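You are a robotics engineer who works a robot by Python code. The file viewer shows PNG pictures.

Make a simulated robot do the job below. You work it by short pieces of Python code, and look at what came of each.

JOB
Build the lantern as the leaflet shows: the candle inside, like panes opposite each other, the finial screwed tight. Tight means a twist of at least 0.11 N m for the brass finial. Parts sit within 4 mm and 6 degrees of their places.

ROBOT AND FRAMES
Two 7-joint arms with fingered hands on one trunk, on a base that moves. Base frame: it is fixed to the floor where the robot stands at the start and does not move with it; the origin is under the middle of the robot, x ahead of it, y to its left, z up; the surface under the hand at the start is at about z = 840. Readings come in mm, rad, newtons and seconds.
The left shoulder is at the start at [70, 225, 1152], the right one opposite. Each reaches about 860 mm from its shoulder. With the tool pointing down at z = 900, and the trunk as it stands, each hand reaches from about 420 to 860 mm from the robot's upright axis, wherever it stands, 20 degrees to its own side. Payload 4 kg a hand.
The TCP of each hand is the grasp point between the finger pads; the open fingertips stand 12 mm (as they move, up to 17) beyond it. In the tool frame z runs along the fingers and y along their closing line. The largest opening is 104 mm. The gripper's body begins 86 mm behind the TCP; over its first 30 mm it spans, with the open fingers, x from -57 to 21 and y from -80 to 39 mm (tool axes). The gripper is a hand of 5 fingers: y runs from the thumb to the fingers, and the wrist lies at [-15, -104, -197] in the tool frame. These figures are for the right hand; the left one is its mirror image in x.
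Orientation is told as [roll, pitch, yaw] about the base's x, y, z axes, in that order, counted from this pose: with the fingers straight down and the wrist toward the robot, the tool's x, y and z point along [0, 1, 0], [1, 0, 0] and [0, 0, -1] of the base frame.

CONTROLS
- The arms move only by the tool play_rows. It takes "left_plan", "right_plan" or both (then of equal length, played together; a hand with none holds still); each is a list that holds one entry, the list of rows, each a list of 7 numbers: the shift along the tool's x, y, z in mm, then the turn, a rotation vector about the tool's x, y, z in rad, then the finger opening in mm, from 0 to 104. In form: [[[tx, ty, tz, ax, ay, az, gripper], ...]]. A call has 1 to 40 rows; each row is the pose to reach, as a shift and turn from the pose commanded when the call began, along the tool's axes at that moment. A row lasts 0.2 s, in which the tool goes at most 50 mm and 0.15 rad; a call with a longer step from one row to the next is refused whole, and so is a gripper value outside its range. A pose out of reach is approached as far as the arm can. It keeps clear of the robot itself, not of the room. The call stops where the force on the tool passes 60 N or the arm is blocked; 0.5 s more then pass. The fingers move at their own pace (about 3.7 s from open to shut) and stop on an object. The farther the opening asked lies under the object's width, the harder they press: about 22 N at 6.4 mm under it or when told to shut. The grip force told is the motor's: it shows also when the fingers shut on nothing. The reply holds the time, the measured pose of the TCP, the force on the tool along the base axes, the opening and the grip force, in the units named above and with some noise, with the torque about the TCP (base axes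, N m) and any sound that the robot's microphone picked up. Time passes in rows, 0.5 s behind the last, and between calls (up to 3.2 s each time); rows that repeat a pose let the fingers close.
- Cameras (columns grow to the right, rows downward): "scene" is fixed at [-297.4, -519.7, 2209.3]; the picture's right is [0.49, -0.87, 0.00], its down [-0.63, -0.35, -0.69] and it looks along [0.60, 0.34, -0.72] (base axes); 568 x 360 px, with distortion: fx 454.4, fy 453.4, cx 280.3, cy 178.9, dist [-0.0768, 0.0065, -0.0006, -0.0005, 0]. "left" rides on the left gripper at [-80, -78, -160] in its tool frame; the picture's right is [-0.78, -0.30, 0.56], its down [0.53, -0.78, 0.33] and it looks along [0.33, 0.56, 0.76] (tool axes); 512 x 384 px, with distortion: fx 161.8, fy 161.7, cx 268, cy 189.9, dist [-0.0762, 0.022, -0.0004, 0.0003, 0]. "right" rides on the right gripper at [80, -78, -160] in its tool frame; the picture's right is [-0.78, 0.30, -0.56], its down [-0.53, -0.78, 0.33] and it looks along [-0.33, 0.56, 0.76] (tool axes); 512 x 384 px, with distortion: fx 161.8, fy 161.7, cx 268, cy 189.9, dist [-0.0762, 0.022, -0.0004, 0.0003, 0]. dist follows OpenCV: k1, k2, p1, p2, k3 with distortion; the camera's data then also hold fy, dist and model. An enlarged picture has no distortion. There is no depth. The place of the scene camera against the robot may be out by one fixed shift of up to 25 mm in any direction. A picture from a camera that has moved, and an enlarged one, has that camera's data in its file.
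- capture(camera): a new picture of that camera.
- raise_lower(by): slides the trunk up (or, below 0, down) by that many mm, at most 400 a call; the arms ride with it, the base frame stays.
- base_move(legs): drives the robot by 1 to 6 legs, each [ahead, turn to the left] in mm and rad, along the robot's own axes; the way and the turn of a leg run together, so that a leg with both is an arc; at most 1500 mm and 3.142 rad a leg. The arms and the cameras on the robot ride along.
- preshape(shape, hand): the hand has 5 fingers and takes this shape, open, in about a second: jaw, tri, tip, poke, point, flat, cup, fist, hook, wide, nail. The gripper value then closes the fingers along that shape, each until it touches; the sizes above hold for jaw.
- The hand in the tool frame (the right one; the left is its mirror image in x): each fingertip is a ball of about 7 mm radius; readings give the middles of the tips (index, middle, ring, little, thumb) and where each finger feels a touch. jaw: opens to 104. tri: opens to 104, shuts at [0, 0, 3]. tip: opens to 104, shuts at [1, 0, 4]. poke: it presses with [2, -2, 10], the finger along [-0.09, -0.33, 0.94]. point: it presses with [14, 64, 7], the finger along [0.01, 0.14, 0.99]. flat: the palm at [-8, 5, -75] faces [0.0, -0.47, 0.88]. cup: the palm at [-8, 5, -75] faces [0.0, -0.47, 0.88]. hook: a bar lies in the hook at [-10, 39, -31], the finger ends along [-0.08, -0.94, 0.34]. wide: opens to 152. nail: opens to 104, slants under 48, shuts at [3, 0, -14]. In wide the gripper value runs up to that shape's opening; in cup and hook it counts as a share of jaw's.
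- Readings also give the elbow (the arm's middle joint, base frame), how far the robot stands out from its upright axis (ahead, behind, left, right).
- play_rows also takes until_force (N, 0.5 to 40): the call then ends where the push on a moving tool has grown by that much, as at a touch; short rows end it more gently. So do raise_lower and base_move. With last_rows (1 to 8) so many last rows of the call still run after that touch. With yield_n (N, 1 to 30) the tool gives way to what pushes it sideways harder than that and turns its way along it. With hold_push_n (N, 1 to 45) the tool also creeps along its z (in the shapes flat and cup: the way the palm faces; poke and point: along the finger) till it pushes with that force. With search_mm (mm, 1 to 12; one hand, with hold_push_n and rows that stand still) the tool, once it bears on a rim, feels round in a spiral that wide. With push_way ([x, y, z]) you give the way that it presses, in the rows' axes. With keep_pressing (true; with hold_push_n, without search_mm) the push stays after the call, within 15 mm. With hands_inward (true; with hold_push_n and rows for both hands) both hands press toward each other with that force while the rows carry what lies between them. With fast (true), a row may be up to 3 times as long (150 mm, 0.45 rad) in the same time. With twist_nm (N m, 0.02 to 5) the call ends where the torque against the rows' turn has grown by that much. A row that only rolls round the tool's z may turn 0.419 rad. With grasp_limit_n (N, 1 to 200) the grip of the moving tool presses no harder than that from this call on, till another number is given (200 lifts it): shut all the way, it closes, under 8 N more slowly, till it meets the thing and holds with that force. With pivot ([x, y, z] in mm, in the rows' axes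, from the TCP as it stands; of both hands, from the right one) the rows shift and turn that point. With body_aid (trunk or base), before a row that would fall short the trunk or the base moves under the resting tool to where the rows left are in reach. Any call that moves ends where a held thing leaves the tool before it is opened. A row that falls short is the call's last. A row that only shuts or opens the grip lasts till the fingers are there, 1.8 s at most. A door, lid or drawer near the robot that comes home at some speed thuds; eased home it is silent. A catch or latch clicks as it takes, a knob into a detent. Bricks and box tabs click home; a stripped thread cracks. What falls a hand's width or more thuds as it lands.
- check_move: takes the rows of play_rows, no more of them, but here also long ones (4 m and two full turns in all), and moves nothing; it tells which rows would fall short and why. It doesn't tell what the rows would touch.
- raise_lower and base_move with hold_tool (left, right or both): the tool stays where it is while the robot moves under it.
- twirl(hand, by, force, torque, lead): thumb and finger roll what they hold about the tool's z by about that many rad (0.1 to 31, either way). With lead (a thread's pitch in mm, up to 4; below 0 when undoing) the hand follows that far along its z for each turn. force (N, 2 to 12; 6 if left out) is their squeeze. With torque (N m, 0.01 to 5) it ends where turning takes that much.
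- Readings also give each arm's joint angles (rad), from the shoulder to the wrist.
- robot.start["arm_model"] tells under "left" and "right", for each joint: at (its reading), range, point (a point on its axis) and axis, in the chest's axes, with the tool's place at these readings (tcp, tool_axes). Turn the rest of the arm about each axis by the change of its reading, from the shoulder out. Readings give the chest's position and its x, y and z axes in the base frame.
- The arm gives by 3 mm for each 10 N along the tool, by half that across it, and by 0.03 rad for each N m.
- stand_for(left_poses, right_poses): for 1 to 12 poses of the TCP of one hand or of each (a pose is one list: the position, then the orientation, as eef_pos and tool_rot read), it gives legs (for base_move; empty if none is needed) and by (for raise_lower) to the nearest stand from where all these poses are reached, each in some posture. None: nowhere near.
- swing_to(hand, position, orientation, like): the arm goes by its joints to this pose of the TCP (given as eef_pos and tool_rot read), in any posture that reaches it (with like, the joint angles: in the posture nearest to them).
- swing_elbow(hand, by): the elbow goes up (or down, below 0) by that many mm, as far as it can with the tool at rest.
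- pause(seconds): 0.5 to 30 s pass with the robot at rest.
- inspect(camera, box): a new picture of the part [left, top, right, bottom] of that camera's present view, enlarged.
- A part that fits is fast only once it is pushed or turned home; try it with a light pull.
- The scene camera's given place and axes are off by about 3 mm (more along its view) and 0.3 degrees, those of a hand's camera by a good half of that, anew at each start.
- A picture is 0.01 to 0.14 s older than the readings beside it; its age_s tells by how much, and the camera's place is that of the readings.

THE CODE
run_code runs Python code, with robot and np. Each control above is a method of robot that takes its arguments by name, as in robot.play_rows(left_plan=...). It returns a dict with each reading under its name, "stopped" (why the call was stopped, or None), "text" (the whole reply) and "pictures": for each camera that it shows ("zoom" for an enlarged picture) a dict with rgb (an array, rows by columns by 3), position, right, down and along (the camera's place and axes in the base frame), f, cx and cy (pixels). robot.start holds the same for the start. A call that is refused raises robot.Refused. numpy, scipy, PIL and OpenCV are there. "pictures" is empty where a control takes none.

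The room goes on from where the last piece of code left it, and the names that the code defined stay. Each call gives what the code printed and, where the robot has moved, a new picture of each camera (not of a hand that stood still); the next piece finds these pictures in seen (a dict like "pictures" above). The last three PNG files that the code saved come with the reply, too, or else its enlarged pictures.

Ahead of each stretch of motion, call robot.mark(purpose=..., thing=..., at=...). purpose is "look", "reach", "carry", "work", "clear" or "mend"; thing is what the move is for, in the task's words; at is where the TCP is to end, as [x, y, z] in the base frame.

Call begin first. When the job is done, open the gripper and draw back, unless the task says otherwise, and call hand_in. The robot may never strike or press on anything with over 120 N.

Request:
begin()

```text
The code runs in /workdir/runs/start0.
clock: 0.0
left_eef_pos: [533.6, 201.2, 1099.2]
left_tool_rot: [0.0, 0.0, 0.002]
left_contact_force: [0.4, 0.0, 0.2]
left_torque: [0.0, 0.0, 0.06]
left_finger_gap: 104.0
left_grip_force: 0.0
left_shape: jaw
left_fingertips: [[-5.7, 58.1, 3.0], [11.9, 59.3, 3.7], [27.4, 60.9, 0.6], [43.3, 57.4, -18.7], [-0.1, -58.8, 2.4]]
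left_joint angles: [1.295, 0.707, -0.71, 1.974, 0.995, -1.927, 0.86]
left_elbow: [324.8, 431.0, 1096.2]
right_eef_pos: [448.4, -209.1, 1114.9]
right_tool_rot: [0.002, 0.0, 0.0]
right_contact_force: [0.1, -0.2, 0.2]
right_torque: [0.0, 0.01, -0.04]
right_finger_gap: 103.5
right_grip_force: 0.1
right_shape: jaw
right_fingertips: [[5.9, 57.2, 3.2], [-11.3, 59.5, 4.3], [-27.8, 59.4, 0.6], [-42.9, 56.6, -18.4], [0.1, -59.3, 1.4]]
right_joint angles: [1.497, 0.934, -0.864, 2.239, 1.302, -1.887, 1.115]
right_elbow: [277.8, -482.3, 1146.3]
trunk travel left (down, up): [-647.0, 293.0]
robot x, y, heading: [-1.6, 1.1, -0.004]
stands out: [609.0, 270.0, 509.0, 556.0]
chest position: [-0.7, -0.3, 1152.4]
chest axes: [[1.0, 0.0, -0.0002], [0.0, 1.0, 0.0], [0.0002, 0.0, 1.0]]
at 0 s; pictures: scene, right, left
```

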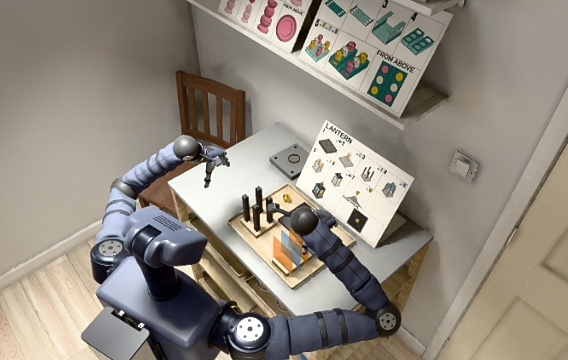

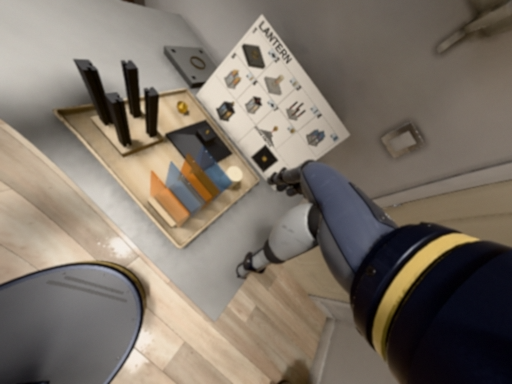

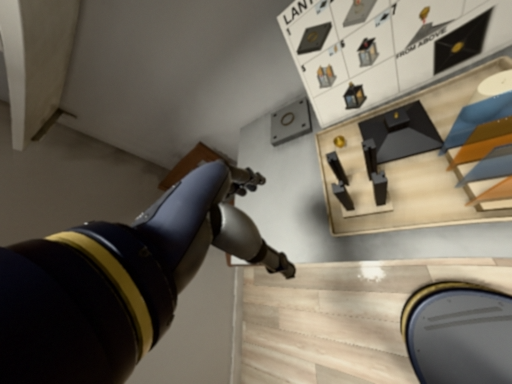

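```python
from PIL import Image
import cv2
def sv(name,rgb,scale=1):
    im=Image.fromarray(np.asarray(rgb).astype(np.uint8))
    if scale!=1: im=im.resize((int(im.width*scale),int(im.height*scale)),Image.BICUBIC)
    im.save(name)
r=robot.inspect(camera="scene",box=[290,112,420,252])
print(r['text']); z=r['pictures']['zoom']; print({k:(v if k!='rgb' else v.shape) for k,v in z.items()})
sv('a.png',z['rgb'])
r=robot.inspect(camera="right",box=[190,10,355,190]); sv('b.png',r['pictures']['zoom']['rgb'])
r=robot.inspect(camera="scene",box=[215,135,365,295]); sv('c.png',r['pictures']['zoom']['rgb'])
print(robot.start.keys())
print(robot.start['arm_model'])
```

```text
2.52 times; it has an f, cx and cy of its own
{'position': array([-297.4, -519.7, 2209.3]), 'right': array([ 0.4915, -0.8709,  0.    ]), 'down': array([-0.6285, -0.3546, -0.6923]), 'along': array([ 0.6029,  0.3402, -0.7216]), 'f': 1146.4, 'cx': 93.6, 'cy': 170.6, 'age_s': 0.071, 'rgb': (357, 568, 3)}
dict_keys(['stopped', 'text', 'clock', 'left_eef_pos', 'left_tool_rot', 'left_contact_force', 'left_torque', 'left_finger_gap', 'left_grip_force', 'left_shape', 'left_fingertips', 'left_joint angles', 'left_elbow', 'right_eef_pos', 'right_tool_rot', 'right_contact_force', 'right_torque', 'right_finger_gap', 'right_grip_force', 'right_shape', 'right_fingertips', 'right_joint angles', 'right_elbow', 'trunk travel left (down, up)', 'robot x, y, heading', 'stands out', 'chest position', 'chest axes', 'pictures', 'arm_model'])
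{'left': {'at': [1.29451, 0.70686, -0.71087, 1.97327, 0.99519, -1.92597, 0.86062], 'range': [[-1.15192, 2.96706], [-0.40143, 2.56563], [-2.56563, 2.56563], [0.03491, 2.51327], [-2.86234, 2.86234], [-2.00713, 2.00713], [-3.00197, 3.00197]], 'point': [[69.8, 155.0, 0.1], [69.8, 225.0, 0.1], [142.2, 289.3, -20.4], [323.5, 429.4, -56.1], [369.4, 367.0, 9.0], [428.1, 217.1, 145.1], [461.3, 217.1, 101.2]], 'axis': [[0.0, -1.0, 0.0], [0.2726, 0.0, 0.9621], [-0.7316, -0.6495, 0.2073], [0.2956, -0.5762, -0.762], [-0.2786, 0.7109, -0.6457], [-0.6056, -0.6519, -0.4564], [-0.602, 0.0001, 0.7985]], 'slides': [False, False, False, False, False, False, False], 'tcp': [532.6, 202.1, -52.1], 'tool_axes': [[0.0001, 1.0, -0.0001], [1.0, -0.0001, 0.0002], [0.0002, -0.0001, -1.0]]}, 'right': {'at': [1.49767, 0.9341, -0.86341, 2.23891, 1.30114, -1.88635, 1.11474], 'range': [[-1.15192, 2.96706], [-0.40143, 2.56563], [-2.56563, 2.56563], [0.03491, 2.51327], [-2.86234, 2.86234], [-2.00713, 2.00713], [-3.00197, 3.00197]], 'point': [[69.8, -155.0, 0.1], [69.8, -225.0, 0.1], [128.5, -304.6, -4.2], [278.6, -481.3, -2.1], [310.8, -403.7, 54.3], [342.0, -223.9, 159.9], [375.1, -223.9, 116.0]], 'axis': [[0.0, -1.0, 0.0], [-0.0728, 0.0, -0.9973], [0.593, -0.804, -0.0433], [-0.4658, -0.3864, 0.7961], [0.1482, 0.8529, 0.5007], [0.7168, -0.4414, 0.5398], [0.6017, 0.0005, -0.7987]], 'slides': [False, False, False, False, False, False, False], 'tcp': [446.4, -208.8, -37.4], 'tool_axes': [[0.0007, 1.0, 0.0011], [1.0, -0.0007, -0.0001], [-0.0001, 0.0011, -1.0]]}}
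at 0 s; pictures: a.png, b.png, c.png
```

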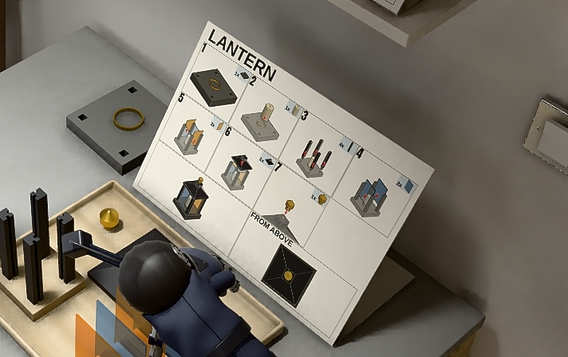

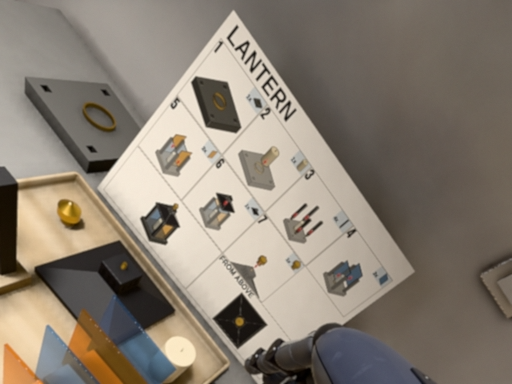

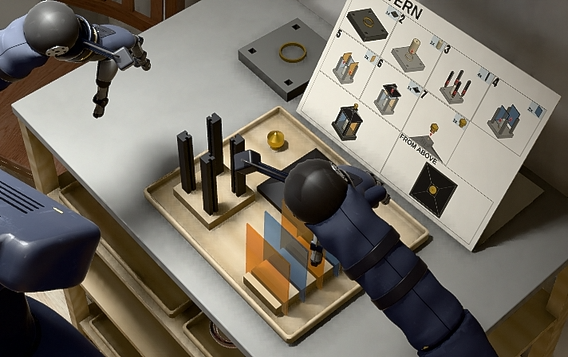

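```python
def insp(cam,box,name=None,scale=2):
    r=robot.inspect(camera=cam,box=[float(b) for b in box]); z=r['pictures']['zoom']
    if name: sv(name,z['rgb'],scale)
    return z
def zc(cam,u,v,zoom=6,name=None,scale=2):
    W,H=(568,360) if cam=='scene' else (512,384)
    w,h=W/zoom,H/zoom
    l=min(max(u-w/2,0),W-w); t=min(max(v-h/2,0),H-h)
    return insp(cam,[l,t,l+w,t+h],name,scale)
a=zc('scene',335,160,6,'a.png'); b=zc('scene',380,183,6,'b.png'); c=zc('scene',340,205,6,'c.png')
```

```text
at 0 s; pictures: a.png, b.png, c.png
```

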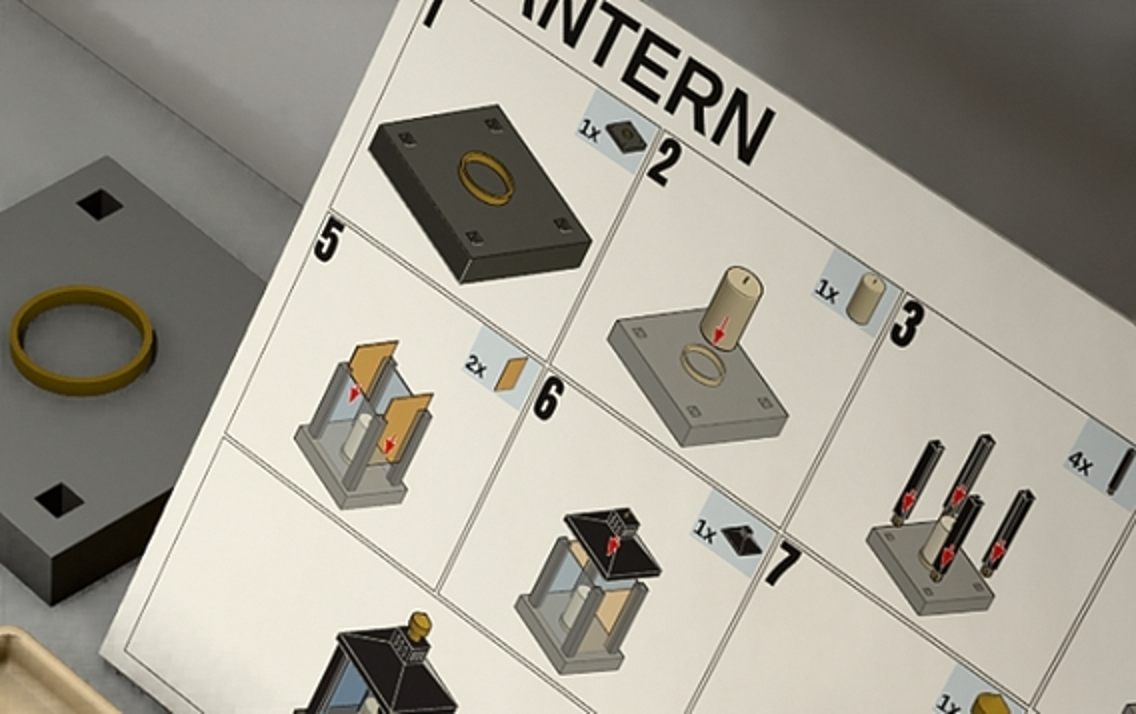

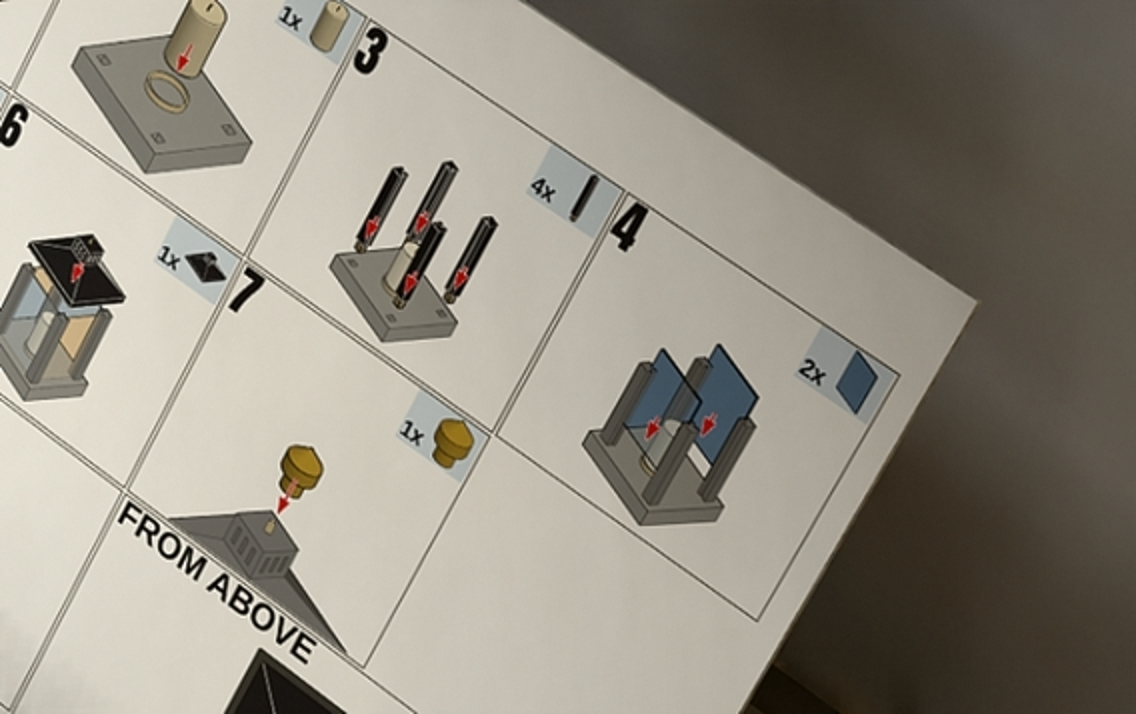

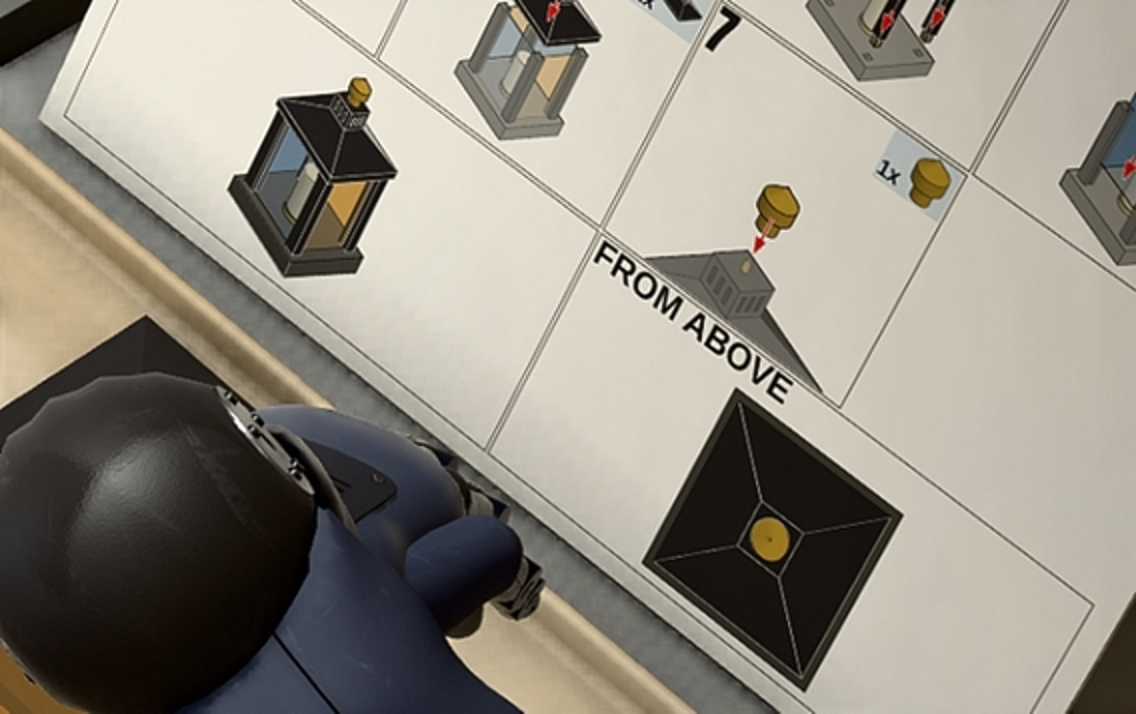

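```python
S1=zc('scene',292,162,6,'a.png'); S2=zc('scene',262,210,6,'b.png'); S3=zc('scene',295,255,6,'c.png')
for z in (S1,S2,S3): print({k:(v if k!='rgb' else v.shape) for k,v in z.items()})
```

```text
{'position': array([-297.4, -519.7, 2209.3]), 'right': array([ 0.4915, -0.8709,  0.    ]), 'down': array([-0.6285, -0.3546, -0.6923]), 'along': array([ 0.6029,  0.3402, -0.7216]), 'f': 2693.4, 'cx': 214.3, 'cy': 279.1, 'age_s': 0.071, 'rgb': (357, 568, 3)}
{'position': array([-297.4, -519.7, 2209.3]), 'right': array([ 0.4915, -0.8709,  0.    ]), 'down': array([-0.6285, -0.3546, -0.6923]), 'along': array([ 0.6029,  0.3402, -0.7216]), 'f': 2693.4, 'cx': 392.8, 'cy': -6.7, 'age_s': 0.071, 'rgb': (357, 568, 3)}
{'position': array([-297.4, -519.7, 2209.3]), 'right': array([ 0.4915, -0.8709,  0.    ]), 'down': array([-0.6285, -0.3546, -0.6923]), 'along': array([ 0.6029,  0.3402, -0.7216]), 'f': 2674.4, 'cx': 196.7, 'cy': -272.3, 'age_s': 0.071, 'rgb': (357, 568, 3)}
at 0 s; pictures: a.png, b.png, c.png
```

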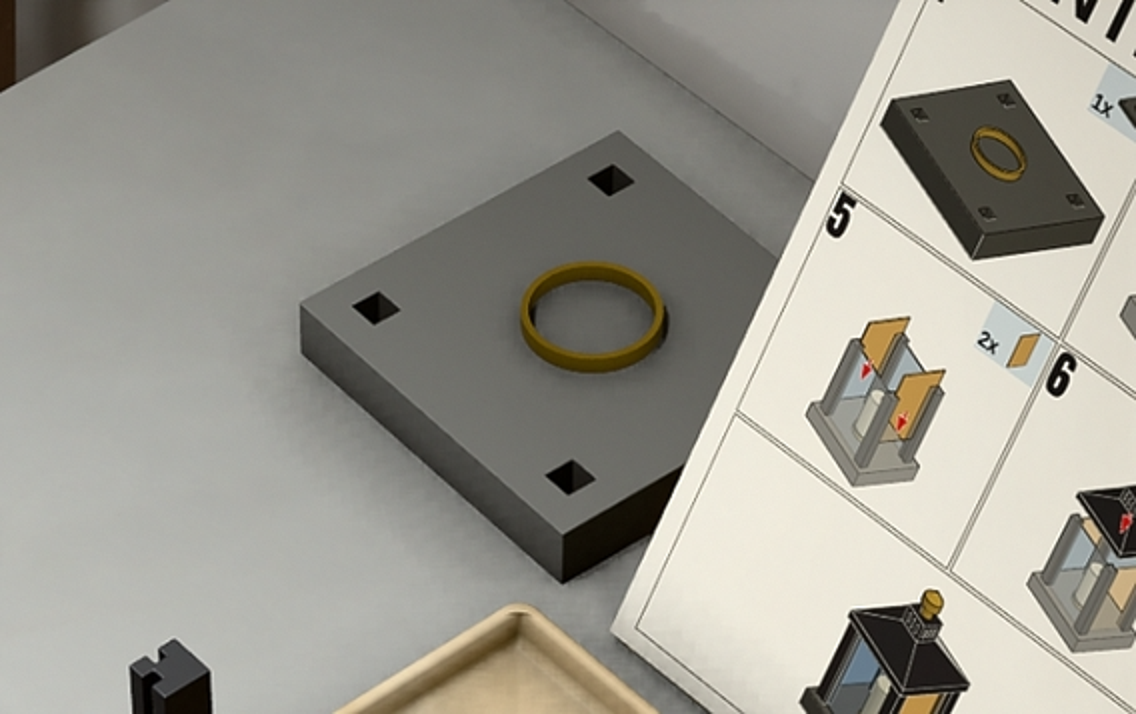

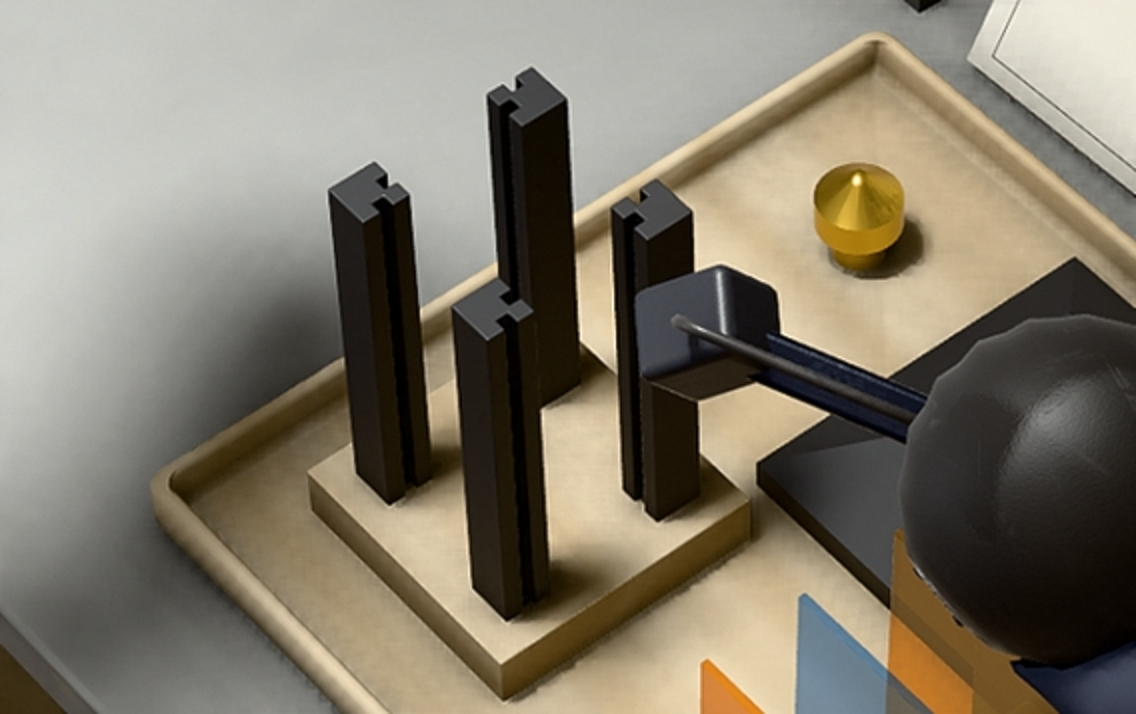

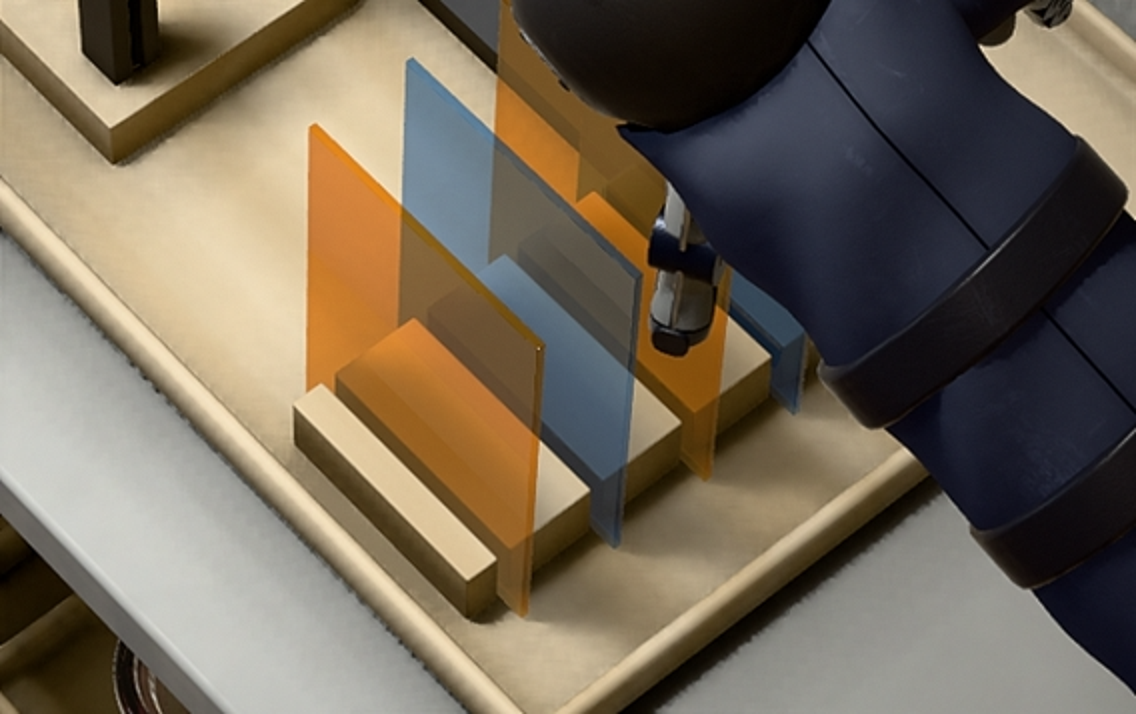

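```python
L1=zc('left',292,122,6,'a.png'); L2=zc('left',358,176,5,'b.png'); L3=zc('left',400,130,5,'c.png')
for z in (L1,L2,L3): print({k:(v if k!='rgb' else v.shape) for k,v in z.items()})
```

```text
{'position': array([ 455. ,  122.8, 1259.7]), 'right': array([-0.2967, -0.7764, -0.5561]), 'down': array([-0.777 ,  0.5347, -0.332 ]), 'along': array([ 0.5552,  0.3336, -0.762 ]), 'f': 919.0, 'cx': 114.1, 'cy': 589.1, 'age_s': 0.036, 'rgb': (384, 512, 3)}
{'position': array([ 455. ,  122.8, 1259.7]), 'right': array([-0.2967, -0.7764, -0.5561]), 'down': array([-0.777 ,  0.5347, -0.332 ]), 'along': array([ 0.5552,  0.3336, -0.762 ]), 'f': 753.4, 'cx': -181.6, 'cy': 260.1, 'age_s': 0.036, 'rgb': (384, 512, 3)}
{'position': array([ 455. ,  122.8, 1259.7]), 'right': array([-0.2967, -0.7764, -0.5561]), 'down': array([-0.777 ,  0.5347, -0.332 ]), 'along': array([ 0.5552,  0.3336, -0.762 ]), 'f': 730.5, 'cx': -371.7, 'cy': 478.2, 'age_s': 0.036, 'rgb': (384, 512, 3)}
at 0 s; pictures: a.png, b.png, c.png
```

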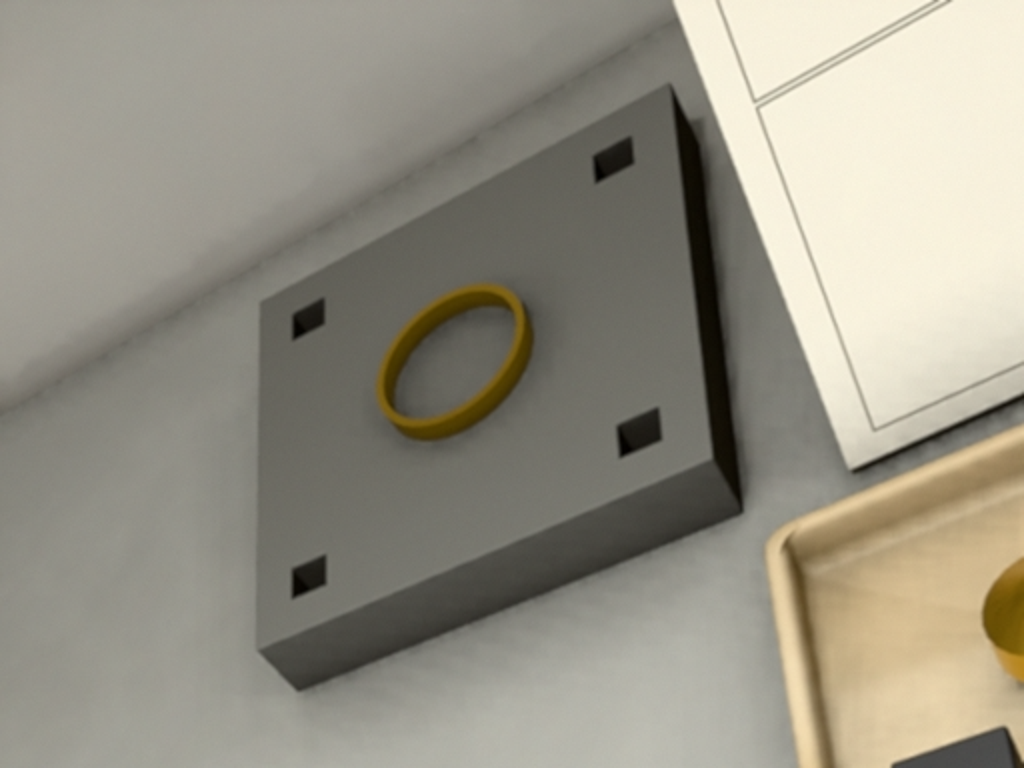

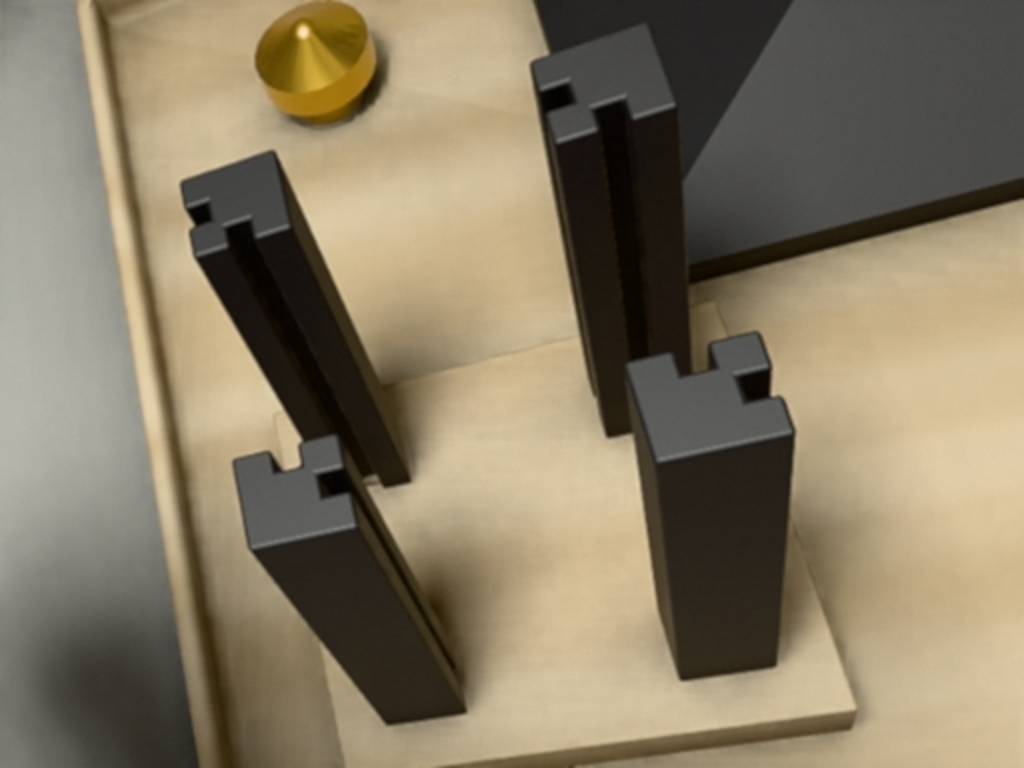

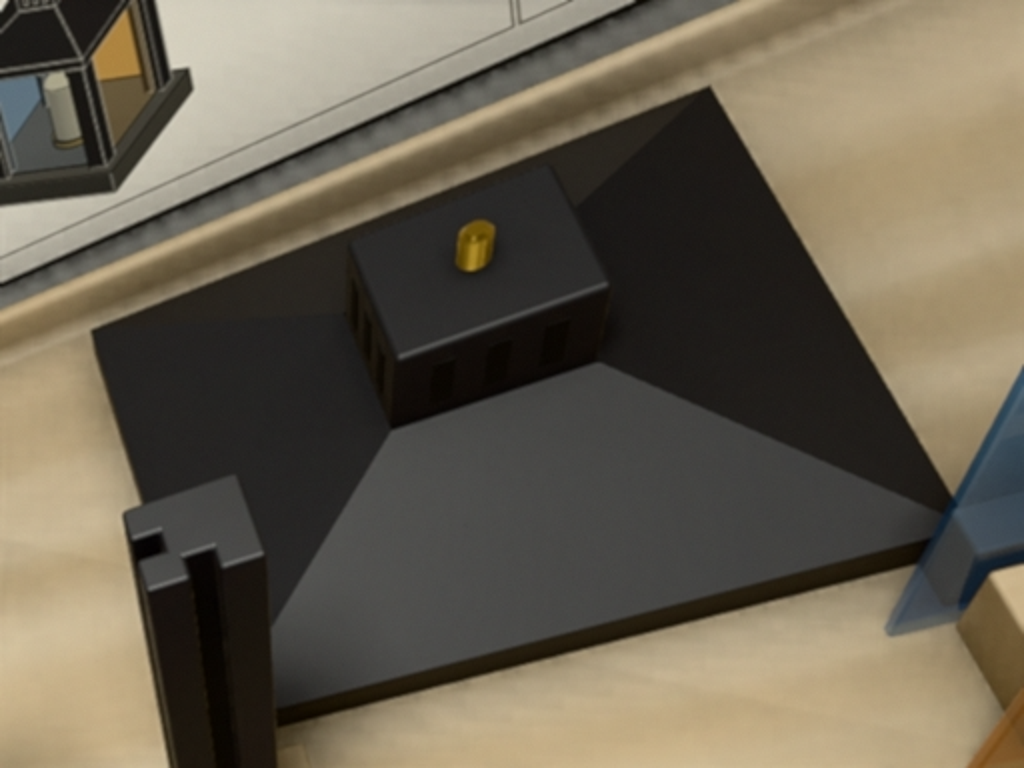

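```python
R1=zc('right',120,105,3.7,'a.png'); R2=zc('right',195,185,4.5,'b.png'); R3=zc('right',198,130,5,'c.png')
for z in (R1,R2,R3): print({k:(v if k!='rgb' else v.shape) for k,v in z.items()})
```

```text
{'position': array([ 370. , -128.6, 1273.2]), 'right': array([ 0.296 , -0.7775,  0.5548]), 'down': array([-0.7776, -0.5335, -0.3329]), 'along': array([ 0.5548, -0.3328, -0.7625]), 'f': 546.4, 'cx': 783.6, 'cy': 495.9, 'age_s': 0.028, 'rgb': (384, 512, 3)}
{'position': array([ 370. , -128.6, 1273.2]), 'right': array([ 0.296 , -0.7775,  0.5548]), 'down': array([-0.7776, -0.5335, -0.3329]), 'along': array([ 0.5548, -0.3328, -0.7625]), 'f': 688.5, 'cx': 580.4, 'cy': 213.7, 'age_s': 0.028, 'rgb': (384, 512, 3)}
{'position': array([ 370. , -128.6, 1273.2]), 'right': array([ 0.296 , -0.7775,  0.5548]), 'down': array([-0.7776, -0.5335, -0.3329]), 'along': array([ 0.5548, -0.3328, -0.7625]), 'f': 753.0, 'cx': 598.3, 'cy': 484.1, 'age_s': 0.028, 'rgb': (384, 512, 3)}
at 0 s; pictures: a.png, b.png, c.png
```

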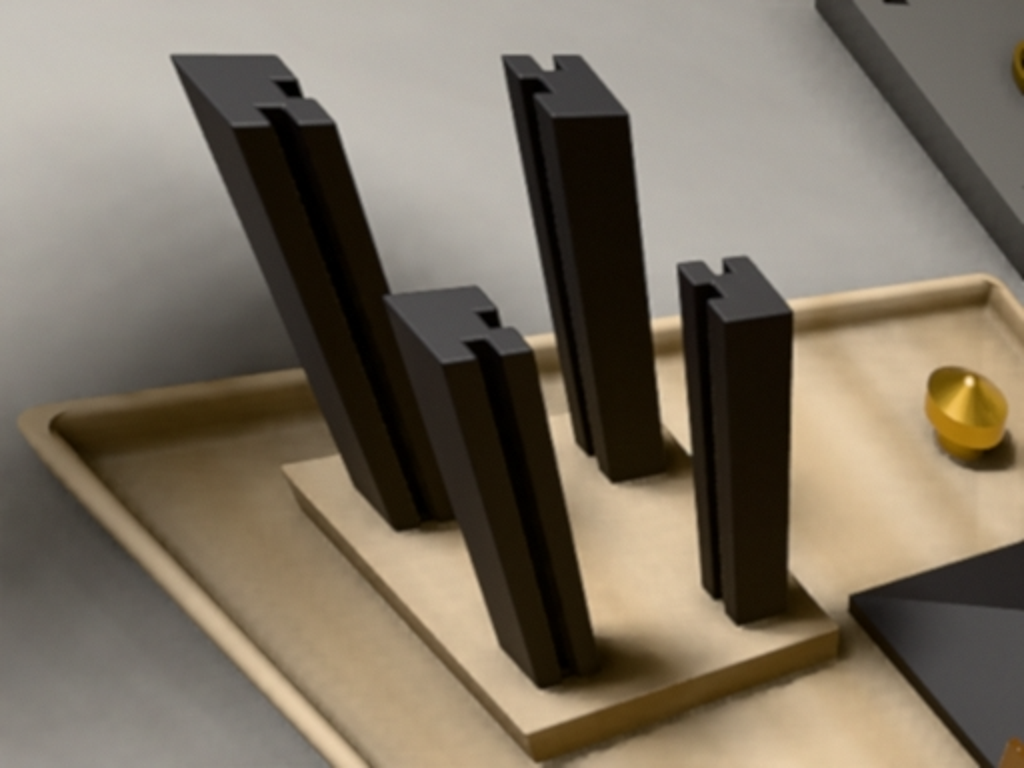

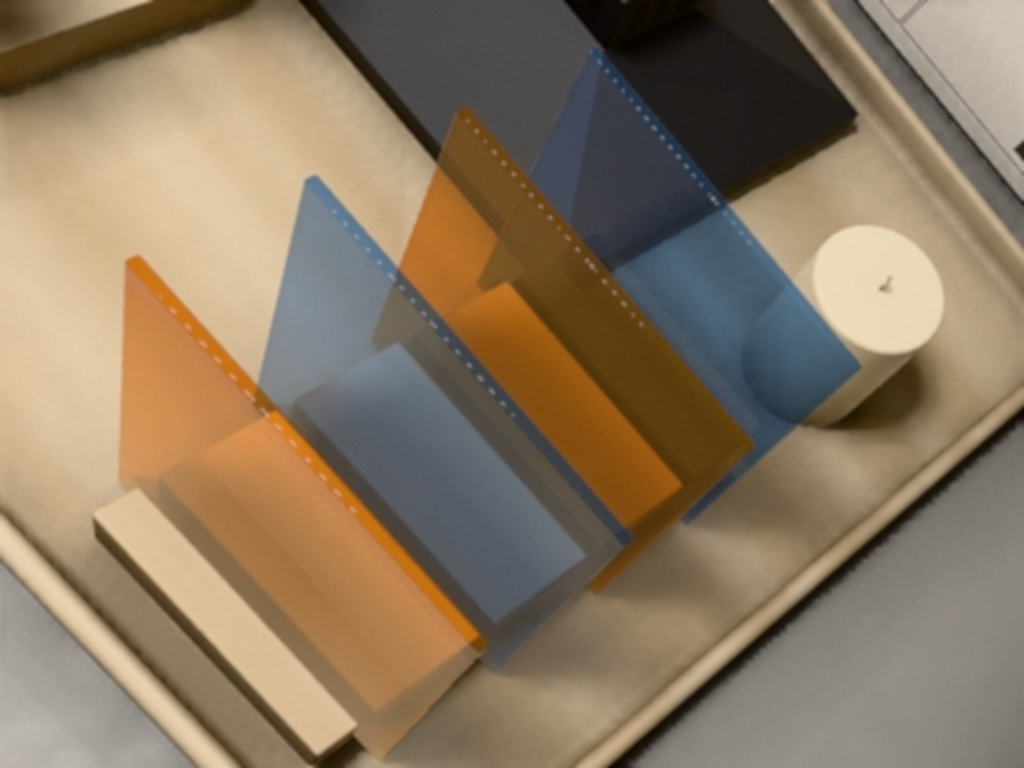

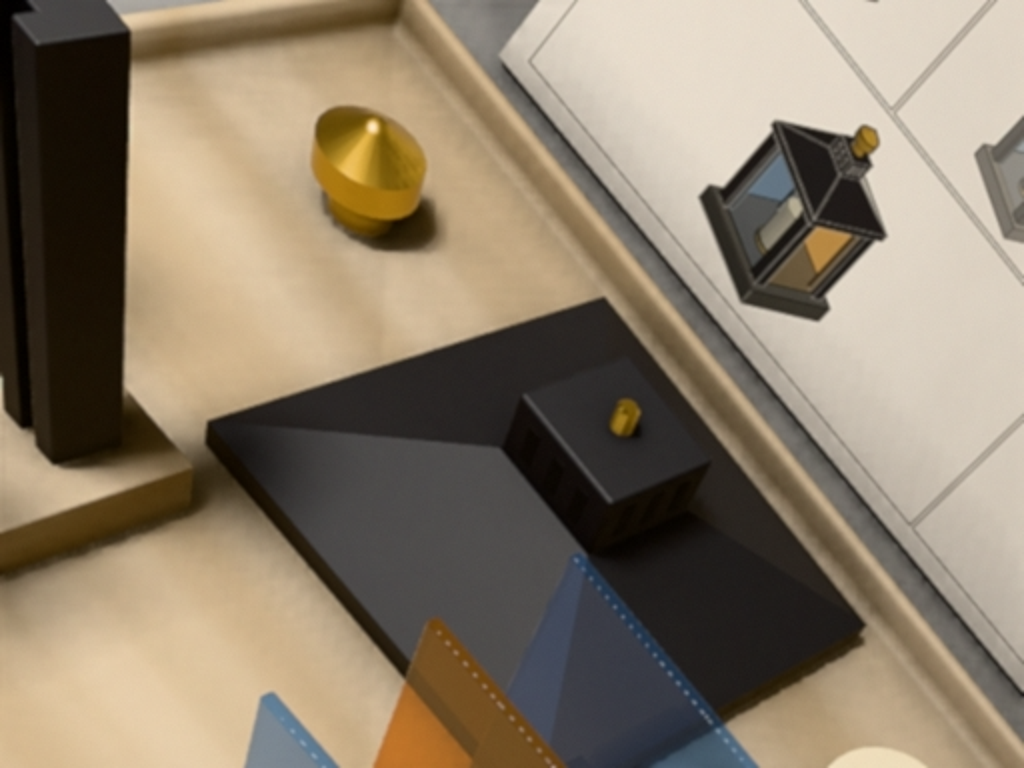

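```python
R4=zc('right',190,68,6,'a.png'); L4=zc('left',470,150,3.2,'b.png'); L5=zc('left',480,95,6,'c.png')
def ray(z,u,v,s=2):
    u=(u+0.5)/s-0.5; v=(v+0.5)/s-0.5
    d=np.array(z['along'])+(u-z['cx'])/z['f']*np.array(z['right'])+(v-z['cy'])/z['f']*np.array(z['down'])
    return np.array(z['position'],float),d/np.linalg.norm(d)
def proj(z,P,s=2):
    d=np.array(P,float)-z['position']; w=d@z['along']
    u=z['cx']+z['f']*(d@z['right'])/w; v=z['cy']+z['f']*(d@z['down'])/w
    return np.stack([(u+0.5)*s-0.5,(v+0.5)*s-0.5],-1)
def onz(z,u,v,h,s=2):
    o,d=ray(z,u,v,s); return o+d*(h-o[2])/d[2]
def tri(*obs):
    A=np.zeros((3,3)); b=np.zeros(3); rs=[ray(*o) for o in obs]
    for o,d in rs:
        M=np.eye(3)-np.outer(d,d); A+=M; b+=M@o
    P=np.linalg.solve(A,b)
    return P.round(1),[round(float(np.linalg.norm(np.cross(P-o,d))),1) for o,d in rs]
np.set_printoptions(suppress=True,precision=3,linewidth=160)
print('hole NL',tri((S1,376,308),(L1,309,576)))
print('hole FL',tri((S1,611,180),(L1,309,318)))
print('hole NR',tri((S1,570,477),(L1,639,432)))
print('corner NR top',tri((S1,564,534),(L1,714,459)),'bot',tri((S1,563,583),(L1,742,511)))
print('finial tip',tri((S2,857,176),(L2,303,29),(R1,970,380)),tri((L2,303,29),(R3,373,124)))
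print('post NL outer',tri((S2,329,190),(L2,254,549),(R1,171,55)))
print('post NR',tri((S2,452,309),(L2,659,462),(R1,384,296)))
print('stud',tri((L3,478,230),(R3,628,407)))
```

```text
hole NL (array([935.7, 198.2, 852.6]), [1.2, 1.2])
hole FL (array([1036.6,  154.8,  855.7]), [0.9, 0.9])
hole NR (array([888.5,  92.7, 857.7]), [2.0, 2.0])
corner NR top (array([862.5,  81.3, 857.1]), [2.7, 2.7]) bot (array([862.8,  81.4, 832.5]), [2.3, 2.3])
finial tip (array([744.3,  45.1, 879.2]), [4.8, 2.1, 3.2]) (array([739.1,  45.7, 882.1]), [0.3, 0.3])
post NL outer (array([ 565.8,  128.2, 1001.7]), [4.4, 2.4, 2.2])
post NR (array([ 545.1,   72.3, 1000.8]), [4.3, 2.1, 2.3])
stud (array([675.5, -62.2, 921. ]), [0.8, 0.8])
at 0 s; pictures: a.png, b.png, c.png
```

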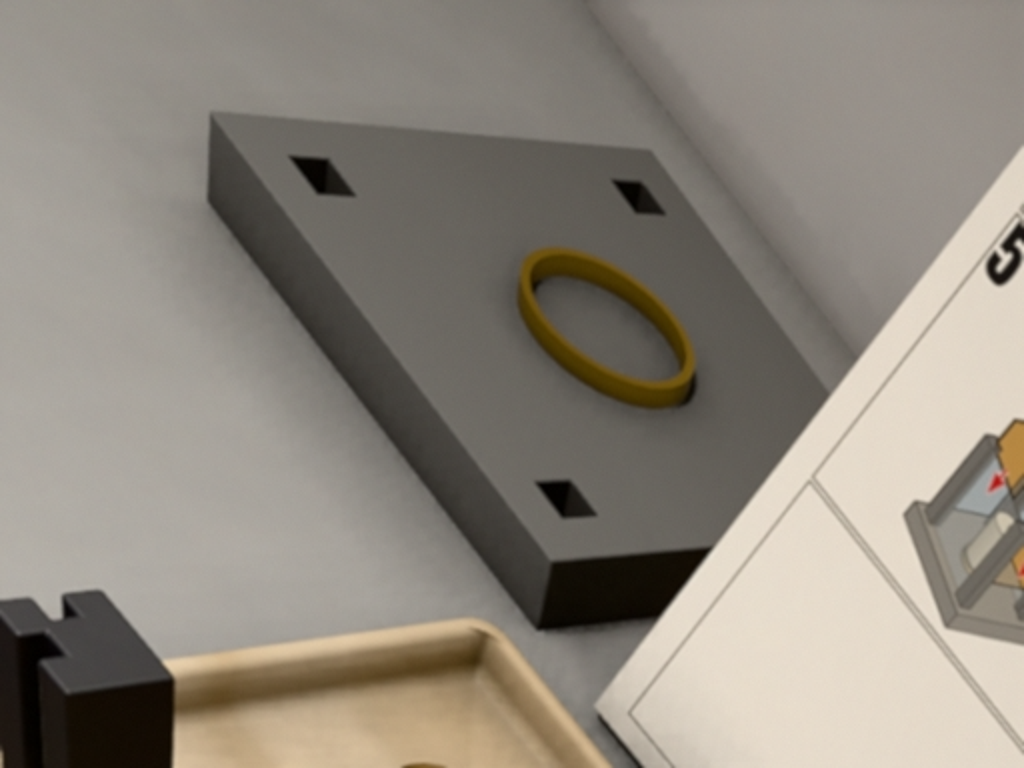

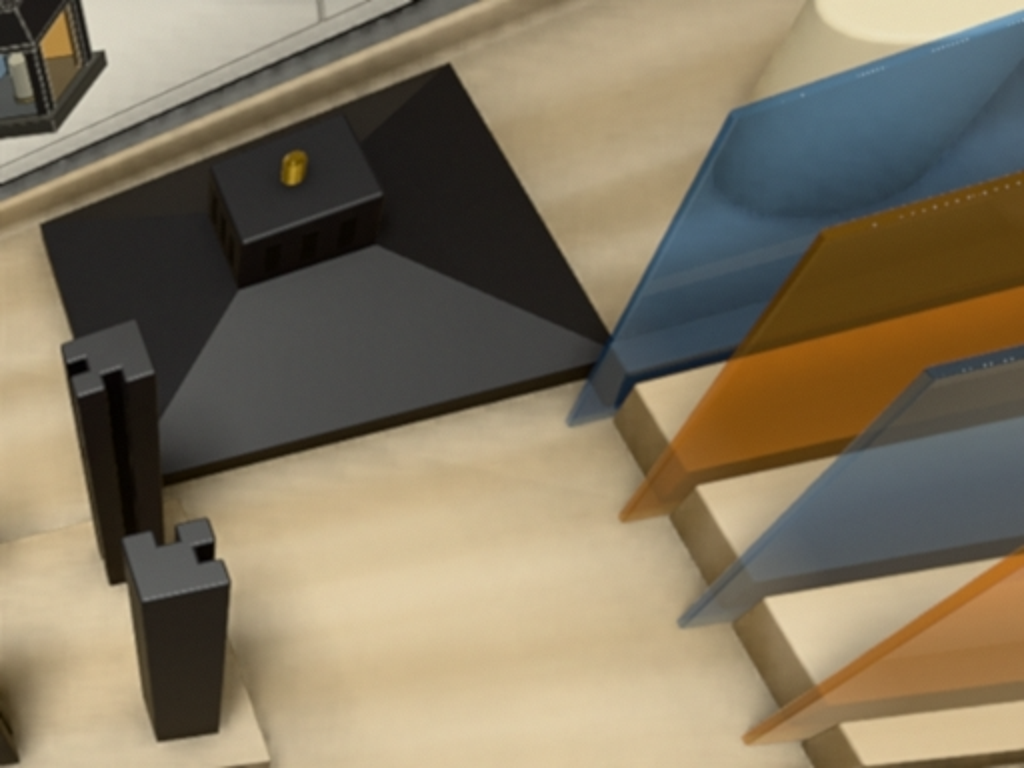

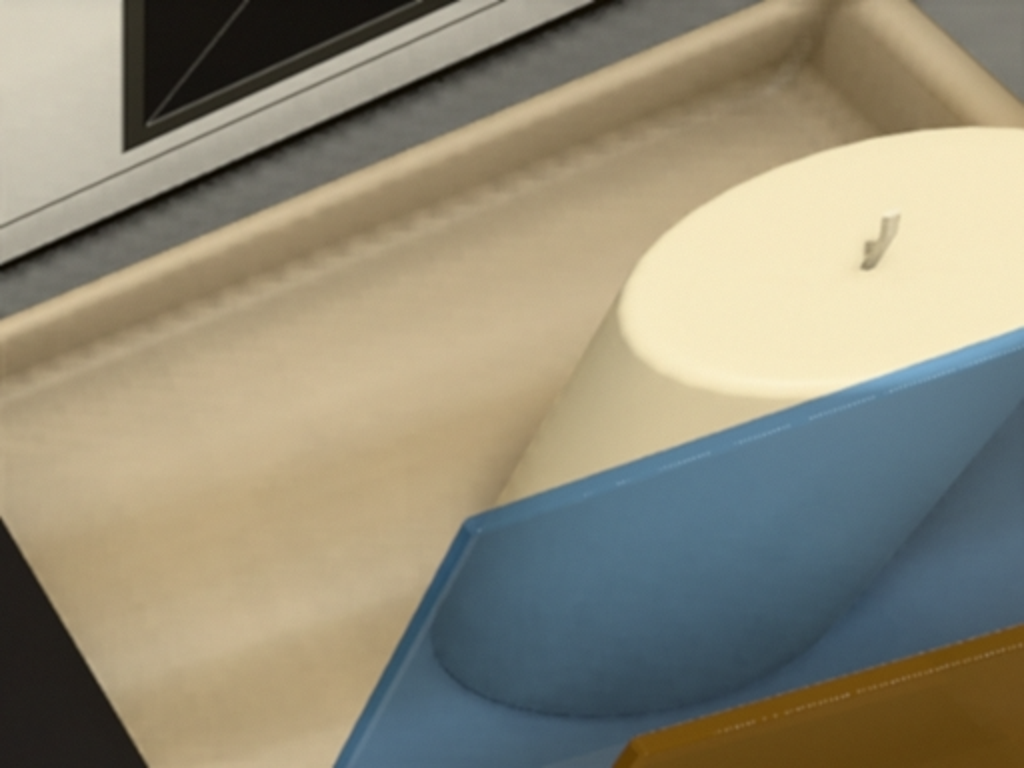

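```python
from scipy.optimize import least_squares
from scipy.spatial.transform import Rotation as Rot
for z in (S1,S2,S3): z['cam']='S'
for z in (L1,L2,L3,L4,L5): z['cam']='L0'
for z in (R1,R2,R3,R4): z['cam']='R0'
OBS={
'hNL':[(S1,376,308),(L1,309,576),(R4,322,176)],
'hFL':[(S1,611,180),(L1,309,318),(R4,638,197)],
'hNR':[(S1,570,477),(L1,639,432),(R4,567,499)],
'bNR':[(S1,564,534),(L1,714,459),(R4,552,562)],
'bNRb':[(S1,563,583),(L1,742,511),(R4,539,628)],
'bNL':[(S1,300,303),(L1,258,650),(R4,211,112)],
'bNLb':[(S1,301,353),(L1,298,689),(R4,208,200)],
'bFL':[(S1,618,130),(L1,260,302),(R4,652,150)],
'fin':[(S2,857,176),(L2,303,29),(R3,373,124)],
'pNL_nl':[(S2,329,190),(L2,254,549),(R1,171,55)],
'pNL_nr':[(S2,363,221),(L2,356,526),(R1,234,126)],
'pNL_fr':[(S2,409,194),(L2,337,435),(R1,335,123)],
'pNL_fl':[(S2,375,162),(L2,234,460),(R1,278,55)],
'pNR_nl':[(S2,452,309),(L2,659,462),(R1,384,296)],
'pNR_nr':[(S2,487,341),(L2,794,431),(R1,443,363)],
'pNR_fr':[(S2,533,311),(L2,759,331),(R1,533,351)],
'pNR_fl':[(S2,498,278),(L2,626,364),(R1,477,286)],
'pFL_nl':[(S2,487,94),(L2,200,256),(R1,502,56)],
'pFL_nr':[(S2,523,125),(L2,293,229),(R1,554,117)],
'pFL_fr':[(S2,567,98),(L2,274,151),(R1,628,114)],
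'pFL_fl':[(S2,531,67),(L2,181,183),(R1,579,55)],
'pFR_nl':[(S2,611,207),(L2,557,141),(R1,678,264)],
'pFR_nr':[(S2,647,239),(L2,676,105),(R1,725,321)],
'pFR_fr':[(S2,693,211),(L2,646,24),(R1,792,312)],
'pFR_fl':[(S2,656,179),(L2,531,63),(R1,746,256)],
'pNR_nr_b':[(S2,508,620),(L2,776,666),(R1,539,688)],
'pNL_nr_b':[(S2,390,505),(L2,465,712),(R1,396,531)],
'rack_nr':[(S2,502,665),(L2,856,708),(R1,529,736)],
'rack_fr':[(S2,750,501),(L2,714,302),(R1,838,627)],
'roofFL':[(S2,1075,257),(L3,92,331),(R3,604,297)],
'roofFR':[(L3,710,87),(R3,864,624)],
'roofNL':[(S2,757,463),(R3,208,423)],
'capNL':[(L3,398,359),(R3,524,396)],
'capNR':[(L3,608,284),(R3,611,503)],
'capFR':[(L3,550,166),(R3,710,461)],
'capFL':[(L3,350,244),(R3,628,358)],
'stud':[(L3,478,230),(R3,628,407)],
'wick':[(L5,868,266),(R2,883,290)],
'o1L':[(S3,314,125),(R2,133,259)],
'o1R':[(S3,541,347),(R2,481,648)],
'o1Rb':[(S3,525,615),(R2,383,757)],
'b1L':[(S3,411,60),(R2,311,179),(L4,929,372)],
'b1R':[(S3,638,273),(R2,627,540)],
'b1Rb':[(S3,617,546),(R2,496,669)],
'o2L':[(R2,463,109),(L4,823,233)],
'o2Rb':[(S3,708,479),(R2,595,594)],
'b2L':[(R2,595,50),(L4,734,112)],
'b2Rb':[(S3,795,413),(R2,688,524)],
'leafBL':[(S1,611,631),(L1,851,469),(R4,595,707)],
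}
def corr(z,p):
    R=Rot.from_rotvec(p[3:6]).as_matrix(); o=dict(z)
    o['position']=np.array(z['position'])+p[:3]
    for k in('right','down','along'): o[k]=R@np.array(z[k])
    return o
names=list(OBS); cams=['S','L0','R0']
x0=np.concatenate([np.zeros(18)]+[tri(*OBS[n])[0] for n in names])
def res(x):
    out=[]
    cp={c:x[6*i:6*i+6] for i,c in enumerate(cams)}
    P={n:x[18+3*i:21+3*i] for i,n in enumerate(names)}
    for n in names:
        for z,u,v in OBS[n]: out+=list((proj(corr(z,cp[z['cam']]),P[n])-[u,v])/1.0)
    out+=list(cp['S'][:3]/12)+list(cp['S'][3:]/0.004)
    for c in('L0','R0'): out+=list(cp[c][:3]/1.5)+list(cp[c][3:]/0.003)
    for grp in (['hNL','hFL','hNR','bNR','bNL','bFL'],[n for n in names if n[0]=='p' and not n.endswith('_b')],['o1L','o1R','b1L','b1R','o2L','b2L']):
        m=np.mean([P[n][2] for n in grp]); out+=[(P[n][2]-m)/0.4 for n in grp]
    return np.array(out)
sol=least_squares(res,x0,loss='soft_l1',x_scale='jac')
CP={c:sol.x[6*i:6*i+6] for i,c in enumerate(cams)}
P0={n:sol.x[18+3*i:21+3*i] for i,n in enumerate(names)}
for c in cams: print(c,CP[c][:3],CP[c][3:]*1000)
print(np.sqrt(np.mean(sol.fun**2)))
for n in names: print(n,P0[n].round(1))
```

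```text
S [ -5.531  -4.345 -12.466] [ 6.846 -0.947 -0.117]
L0 [-0.227  0.163 -1.336] [ 0.163  1.88  -2.523]
R0 [ 0.309 -0.098  1.728] [-4.609  4.153  2.01 ]
0.5520170770838723
hNL [916.  194.  864.7]
hFL [1017.7  152.5  864.9]
hNR [874.7  92.1 864.6]
bNR [848.8  81.  864.4]
bNRb [849.9  81.3 839.6]
bNL [904.9 219.3 864.6]
bNLb [904.8 219.2 840.2]
bFL [1043.9  163.3  864.6]
fin [738.4  45.1 880.3]
pNL_nl [563.8 129.5 998.1]
pNL_nr [558.4 113.9 997.6]
pNL_fr [574.3 107.8 997.8]
pNL_fl [580.5 123.8 997.7]
pNR_nl [543.   73.4 997.9]
pNR_nr [537.2  57.3 997.8]
pNR_fr [553.3  51.2 997.8]
pNR_fl [559.3  67.5 997.7]
pFL_nl [619.9 108.3 998.3]
pFL_nr [614.3  92.5 997.8]
pFL_fr [630.5  86.8 997.9]
pFL_fl [636.5 103.1 997.9]
pFR_nl [599.6  52.4 997.9]
pFR_nr [593.5  36.5 998. ]
pFR_fr [609.7  30.5 997.7]
pFR_fl [615.6  46.6 997.8]
pNR_nr_b [537.   57.4 864.6]
pNL_nr_b [558.3 113.9 863.7]
rack_nr [523.2  50.6 861.5]
rack_fr [616.1  16.2 862.3]
roofFL [762.9 -23.7 854.4]
roofFR [ 713.4 -150.   855.8]
roofNL [631.3  22.  860.9]
capNL [665.5 -39.8 907.8]
capNR [652.3 -73.7 908.5]
capFR [685.4 -86.5 908.9]
capFL [698.8 -52.4 908.4]
stud [674.9 -63.  919.3]
wick [ 615.5 -182.5  911.2]
o1L [481.6 -47.6 975.9]
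o1R [ 447.  -139.3  975.7]
o1Rb [ 443.7 -138.2  843.4]
b1L [515.5 -60.1 975.6]
b1R [ 481.  -151.8  976.2]
b1Rb [ 477.8 -150.5  842.7]
o2L [549.5 -72.6 975.8]
o2Rb [ 510.8 -163.   843.2]
b2L [583.3 -85.5 976. ]
b2Rb [ 544.5 -175.6  843.6]
leafBL [833.5  53.8 844.1]
at 0 s; pictures: none, as the robot has not moved
```

```python
def C(z): return corr(z,CP[z['cam']])
SF=insp('scene',[150,0,480,330],'a.png'); SF['cam']='S'
RF=insp('right',[100,0,400,330],'b.png'); RF['cam']='R0'
LF=insp('left',[150,0,512,290],'c.png'); LF['cam']='L0'
for z in (SF,RF,LF): print(z['rgb'].shape,z['f'])
# hole corners
for z,pts in ((L1,[(616,425),(660,406),(662,440),(619,458)]),(S1,[(545,476),(572,460),(595,477),(568,495)]),(R4,[(535,481),(573,479),(598,516),(560,519)]),(L1,[(594,155),(632,137),(635,164),(596,183)])):
    q=np.array([onz(C(z),u,v,864.7) for u,v in pts]); print(q.mean(0),np.linalg.norm(q-np.roll(q,1,0),axis=1))
print(onz(C(L1),670,84,864.7))
```

```text
(357, 568, 3) 478.3
(384, 512, 3) 175.9
(384, 512, 3) 200.9
[874.632  92.204 864.7  ] [12.356 13.275 12.401 12.844]
[874.458  92.08  864.7  ] [12.241 12.389 11.55  13.007]
[874.663  92.054 864.7  ] [13.121 12.994 12.978 13.241]
[976.089  50.68  864.7  ] [12.132 12.463 11.785 12.683]
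[986.527  25.306 864.7  ]
at 0 s; pictures: a.png, b.png, c.png
```

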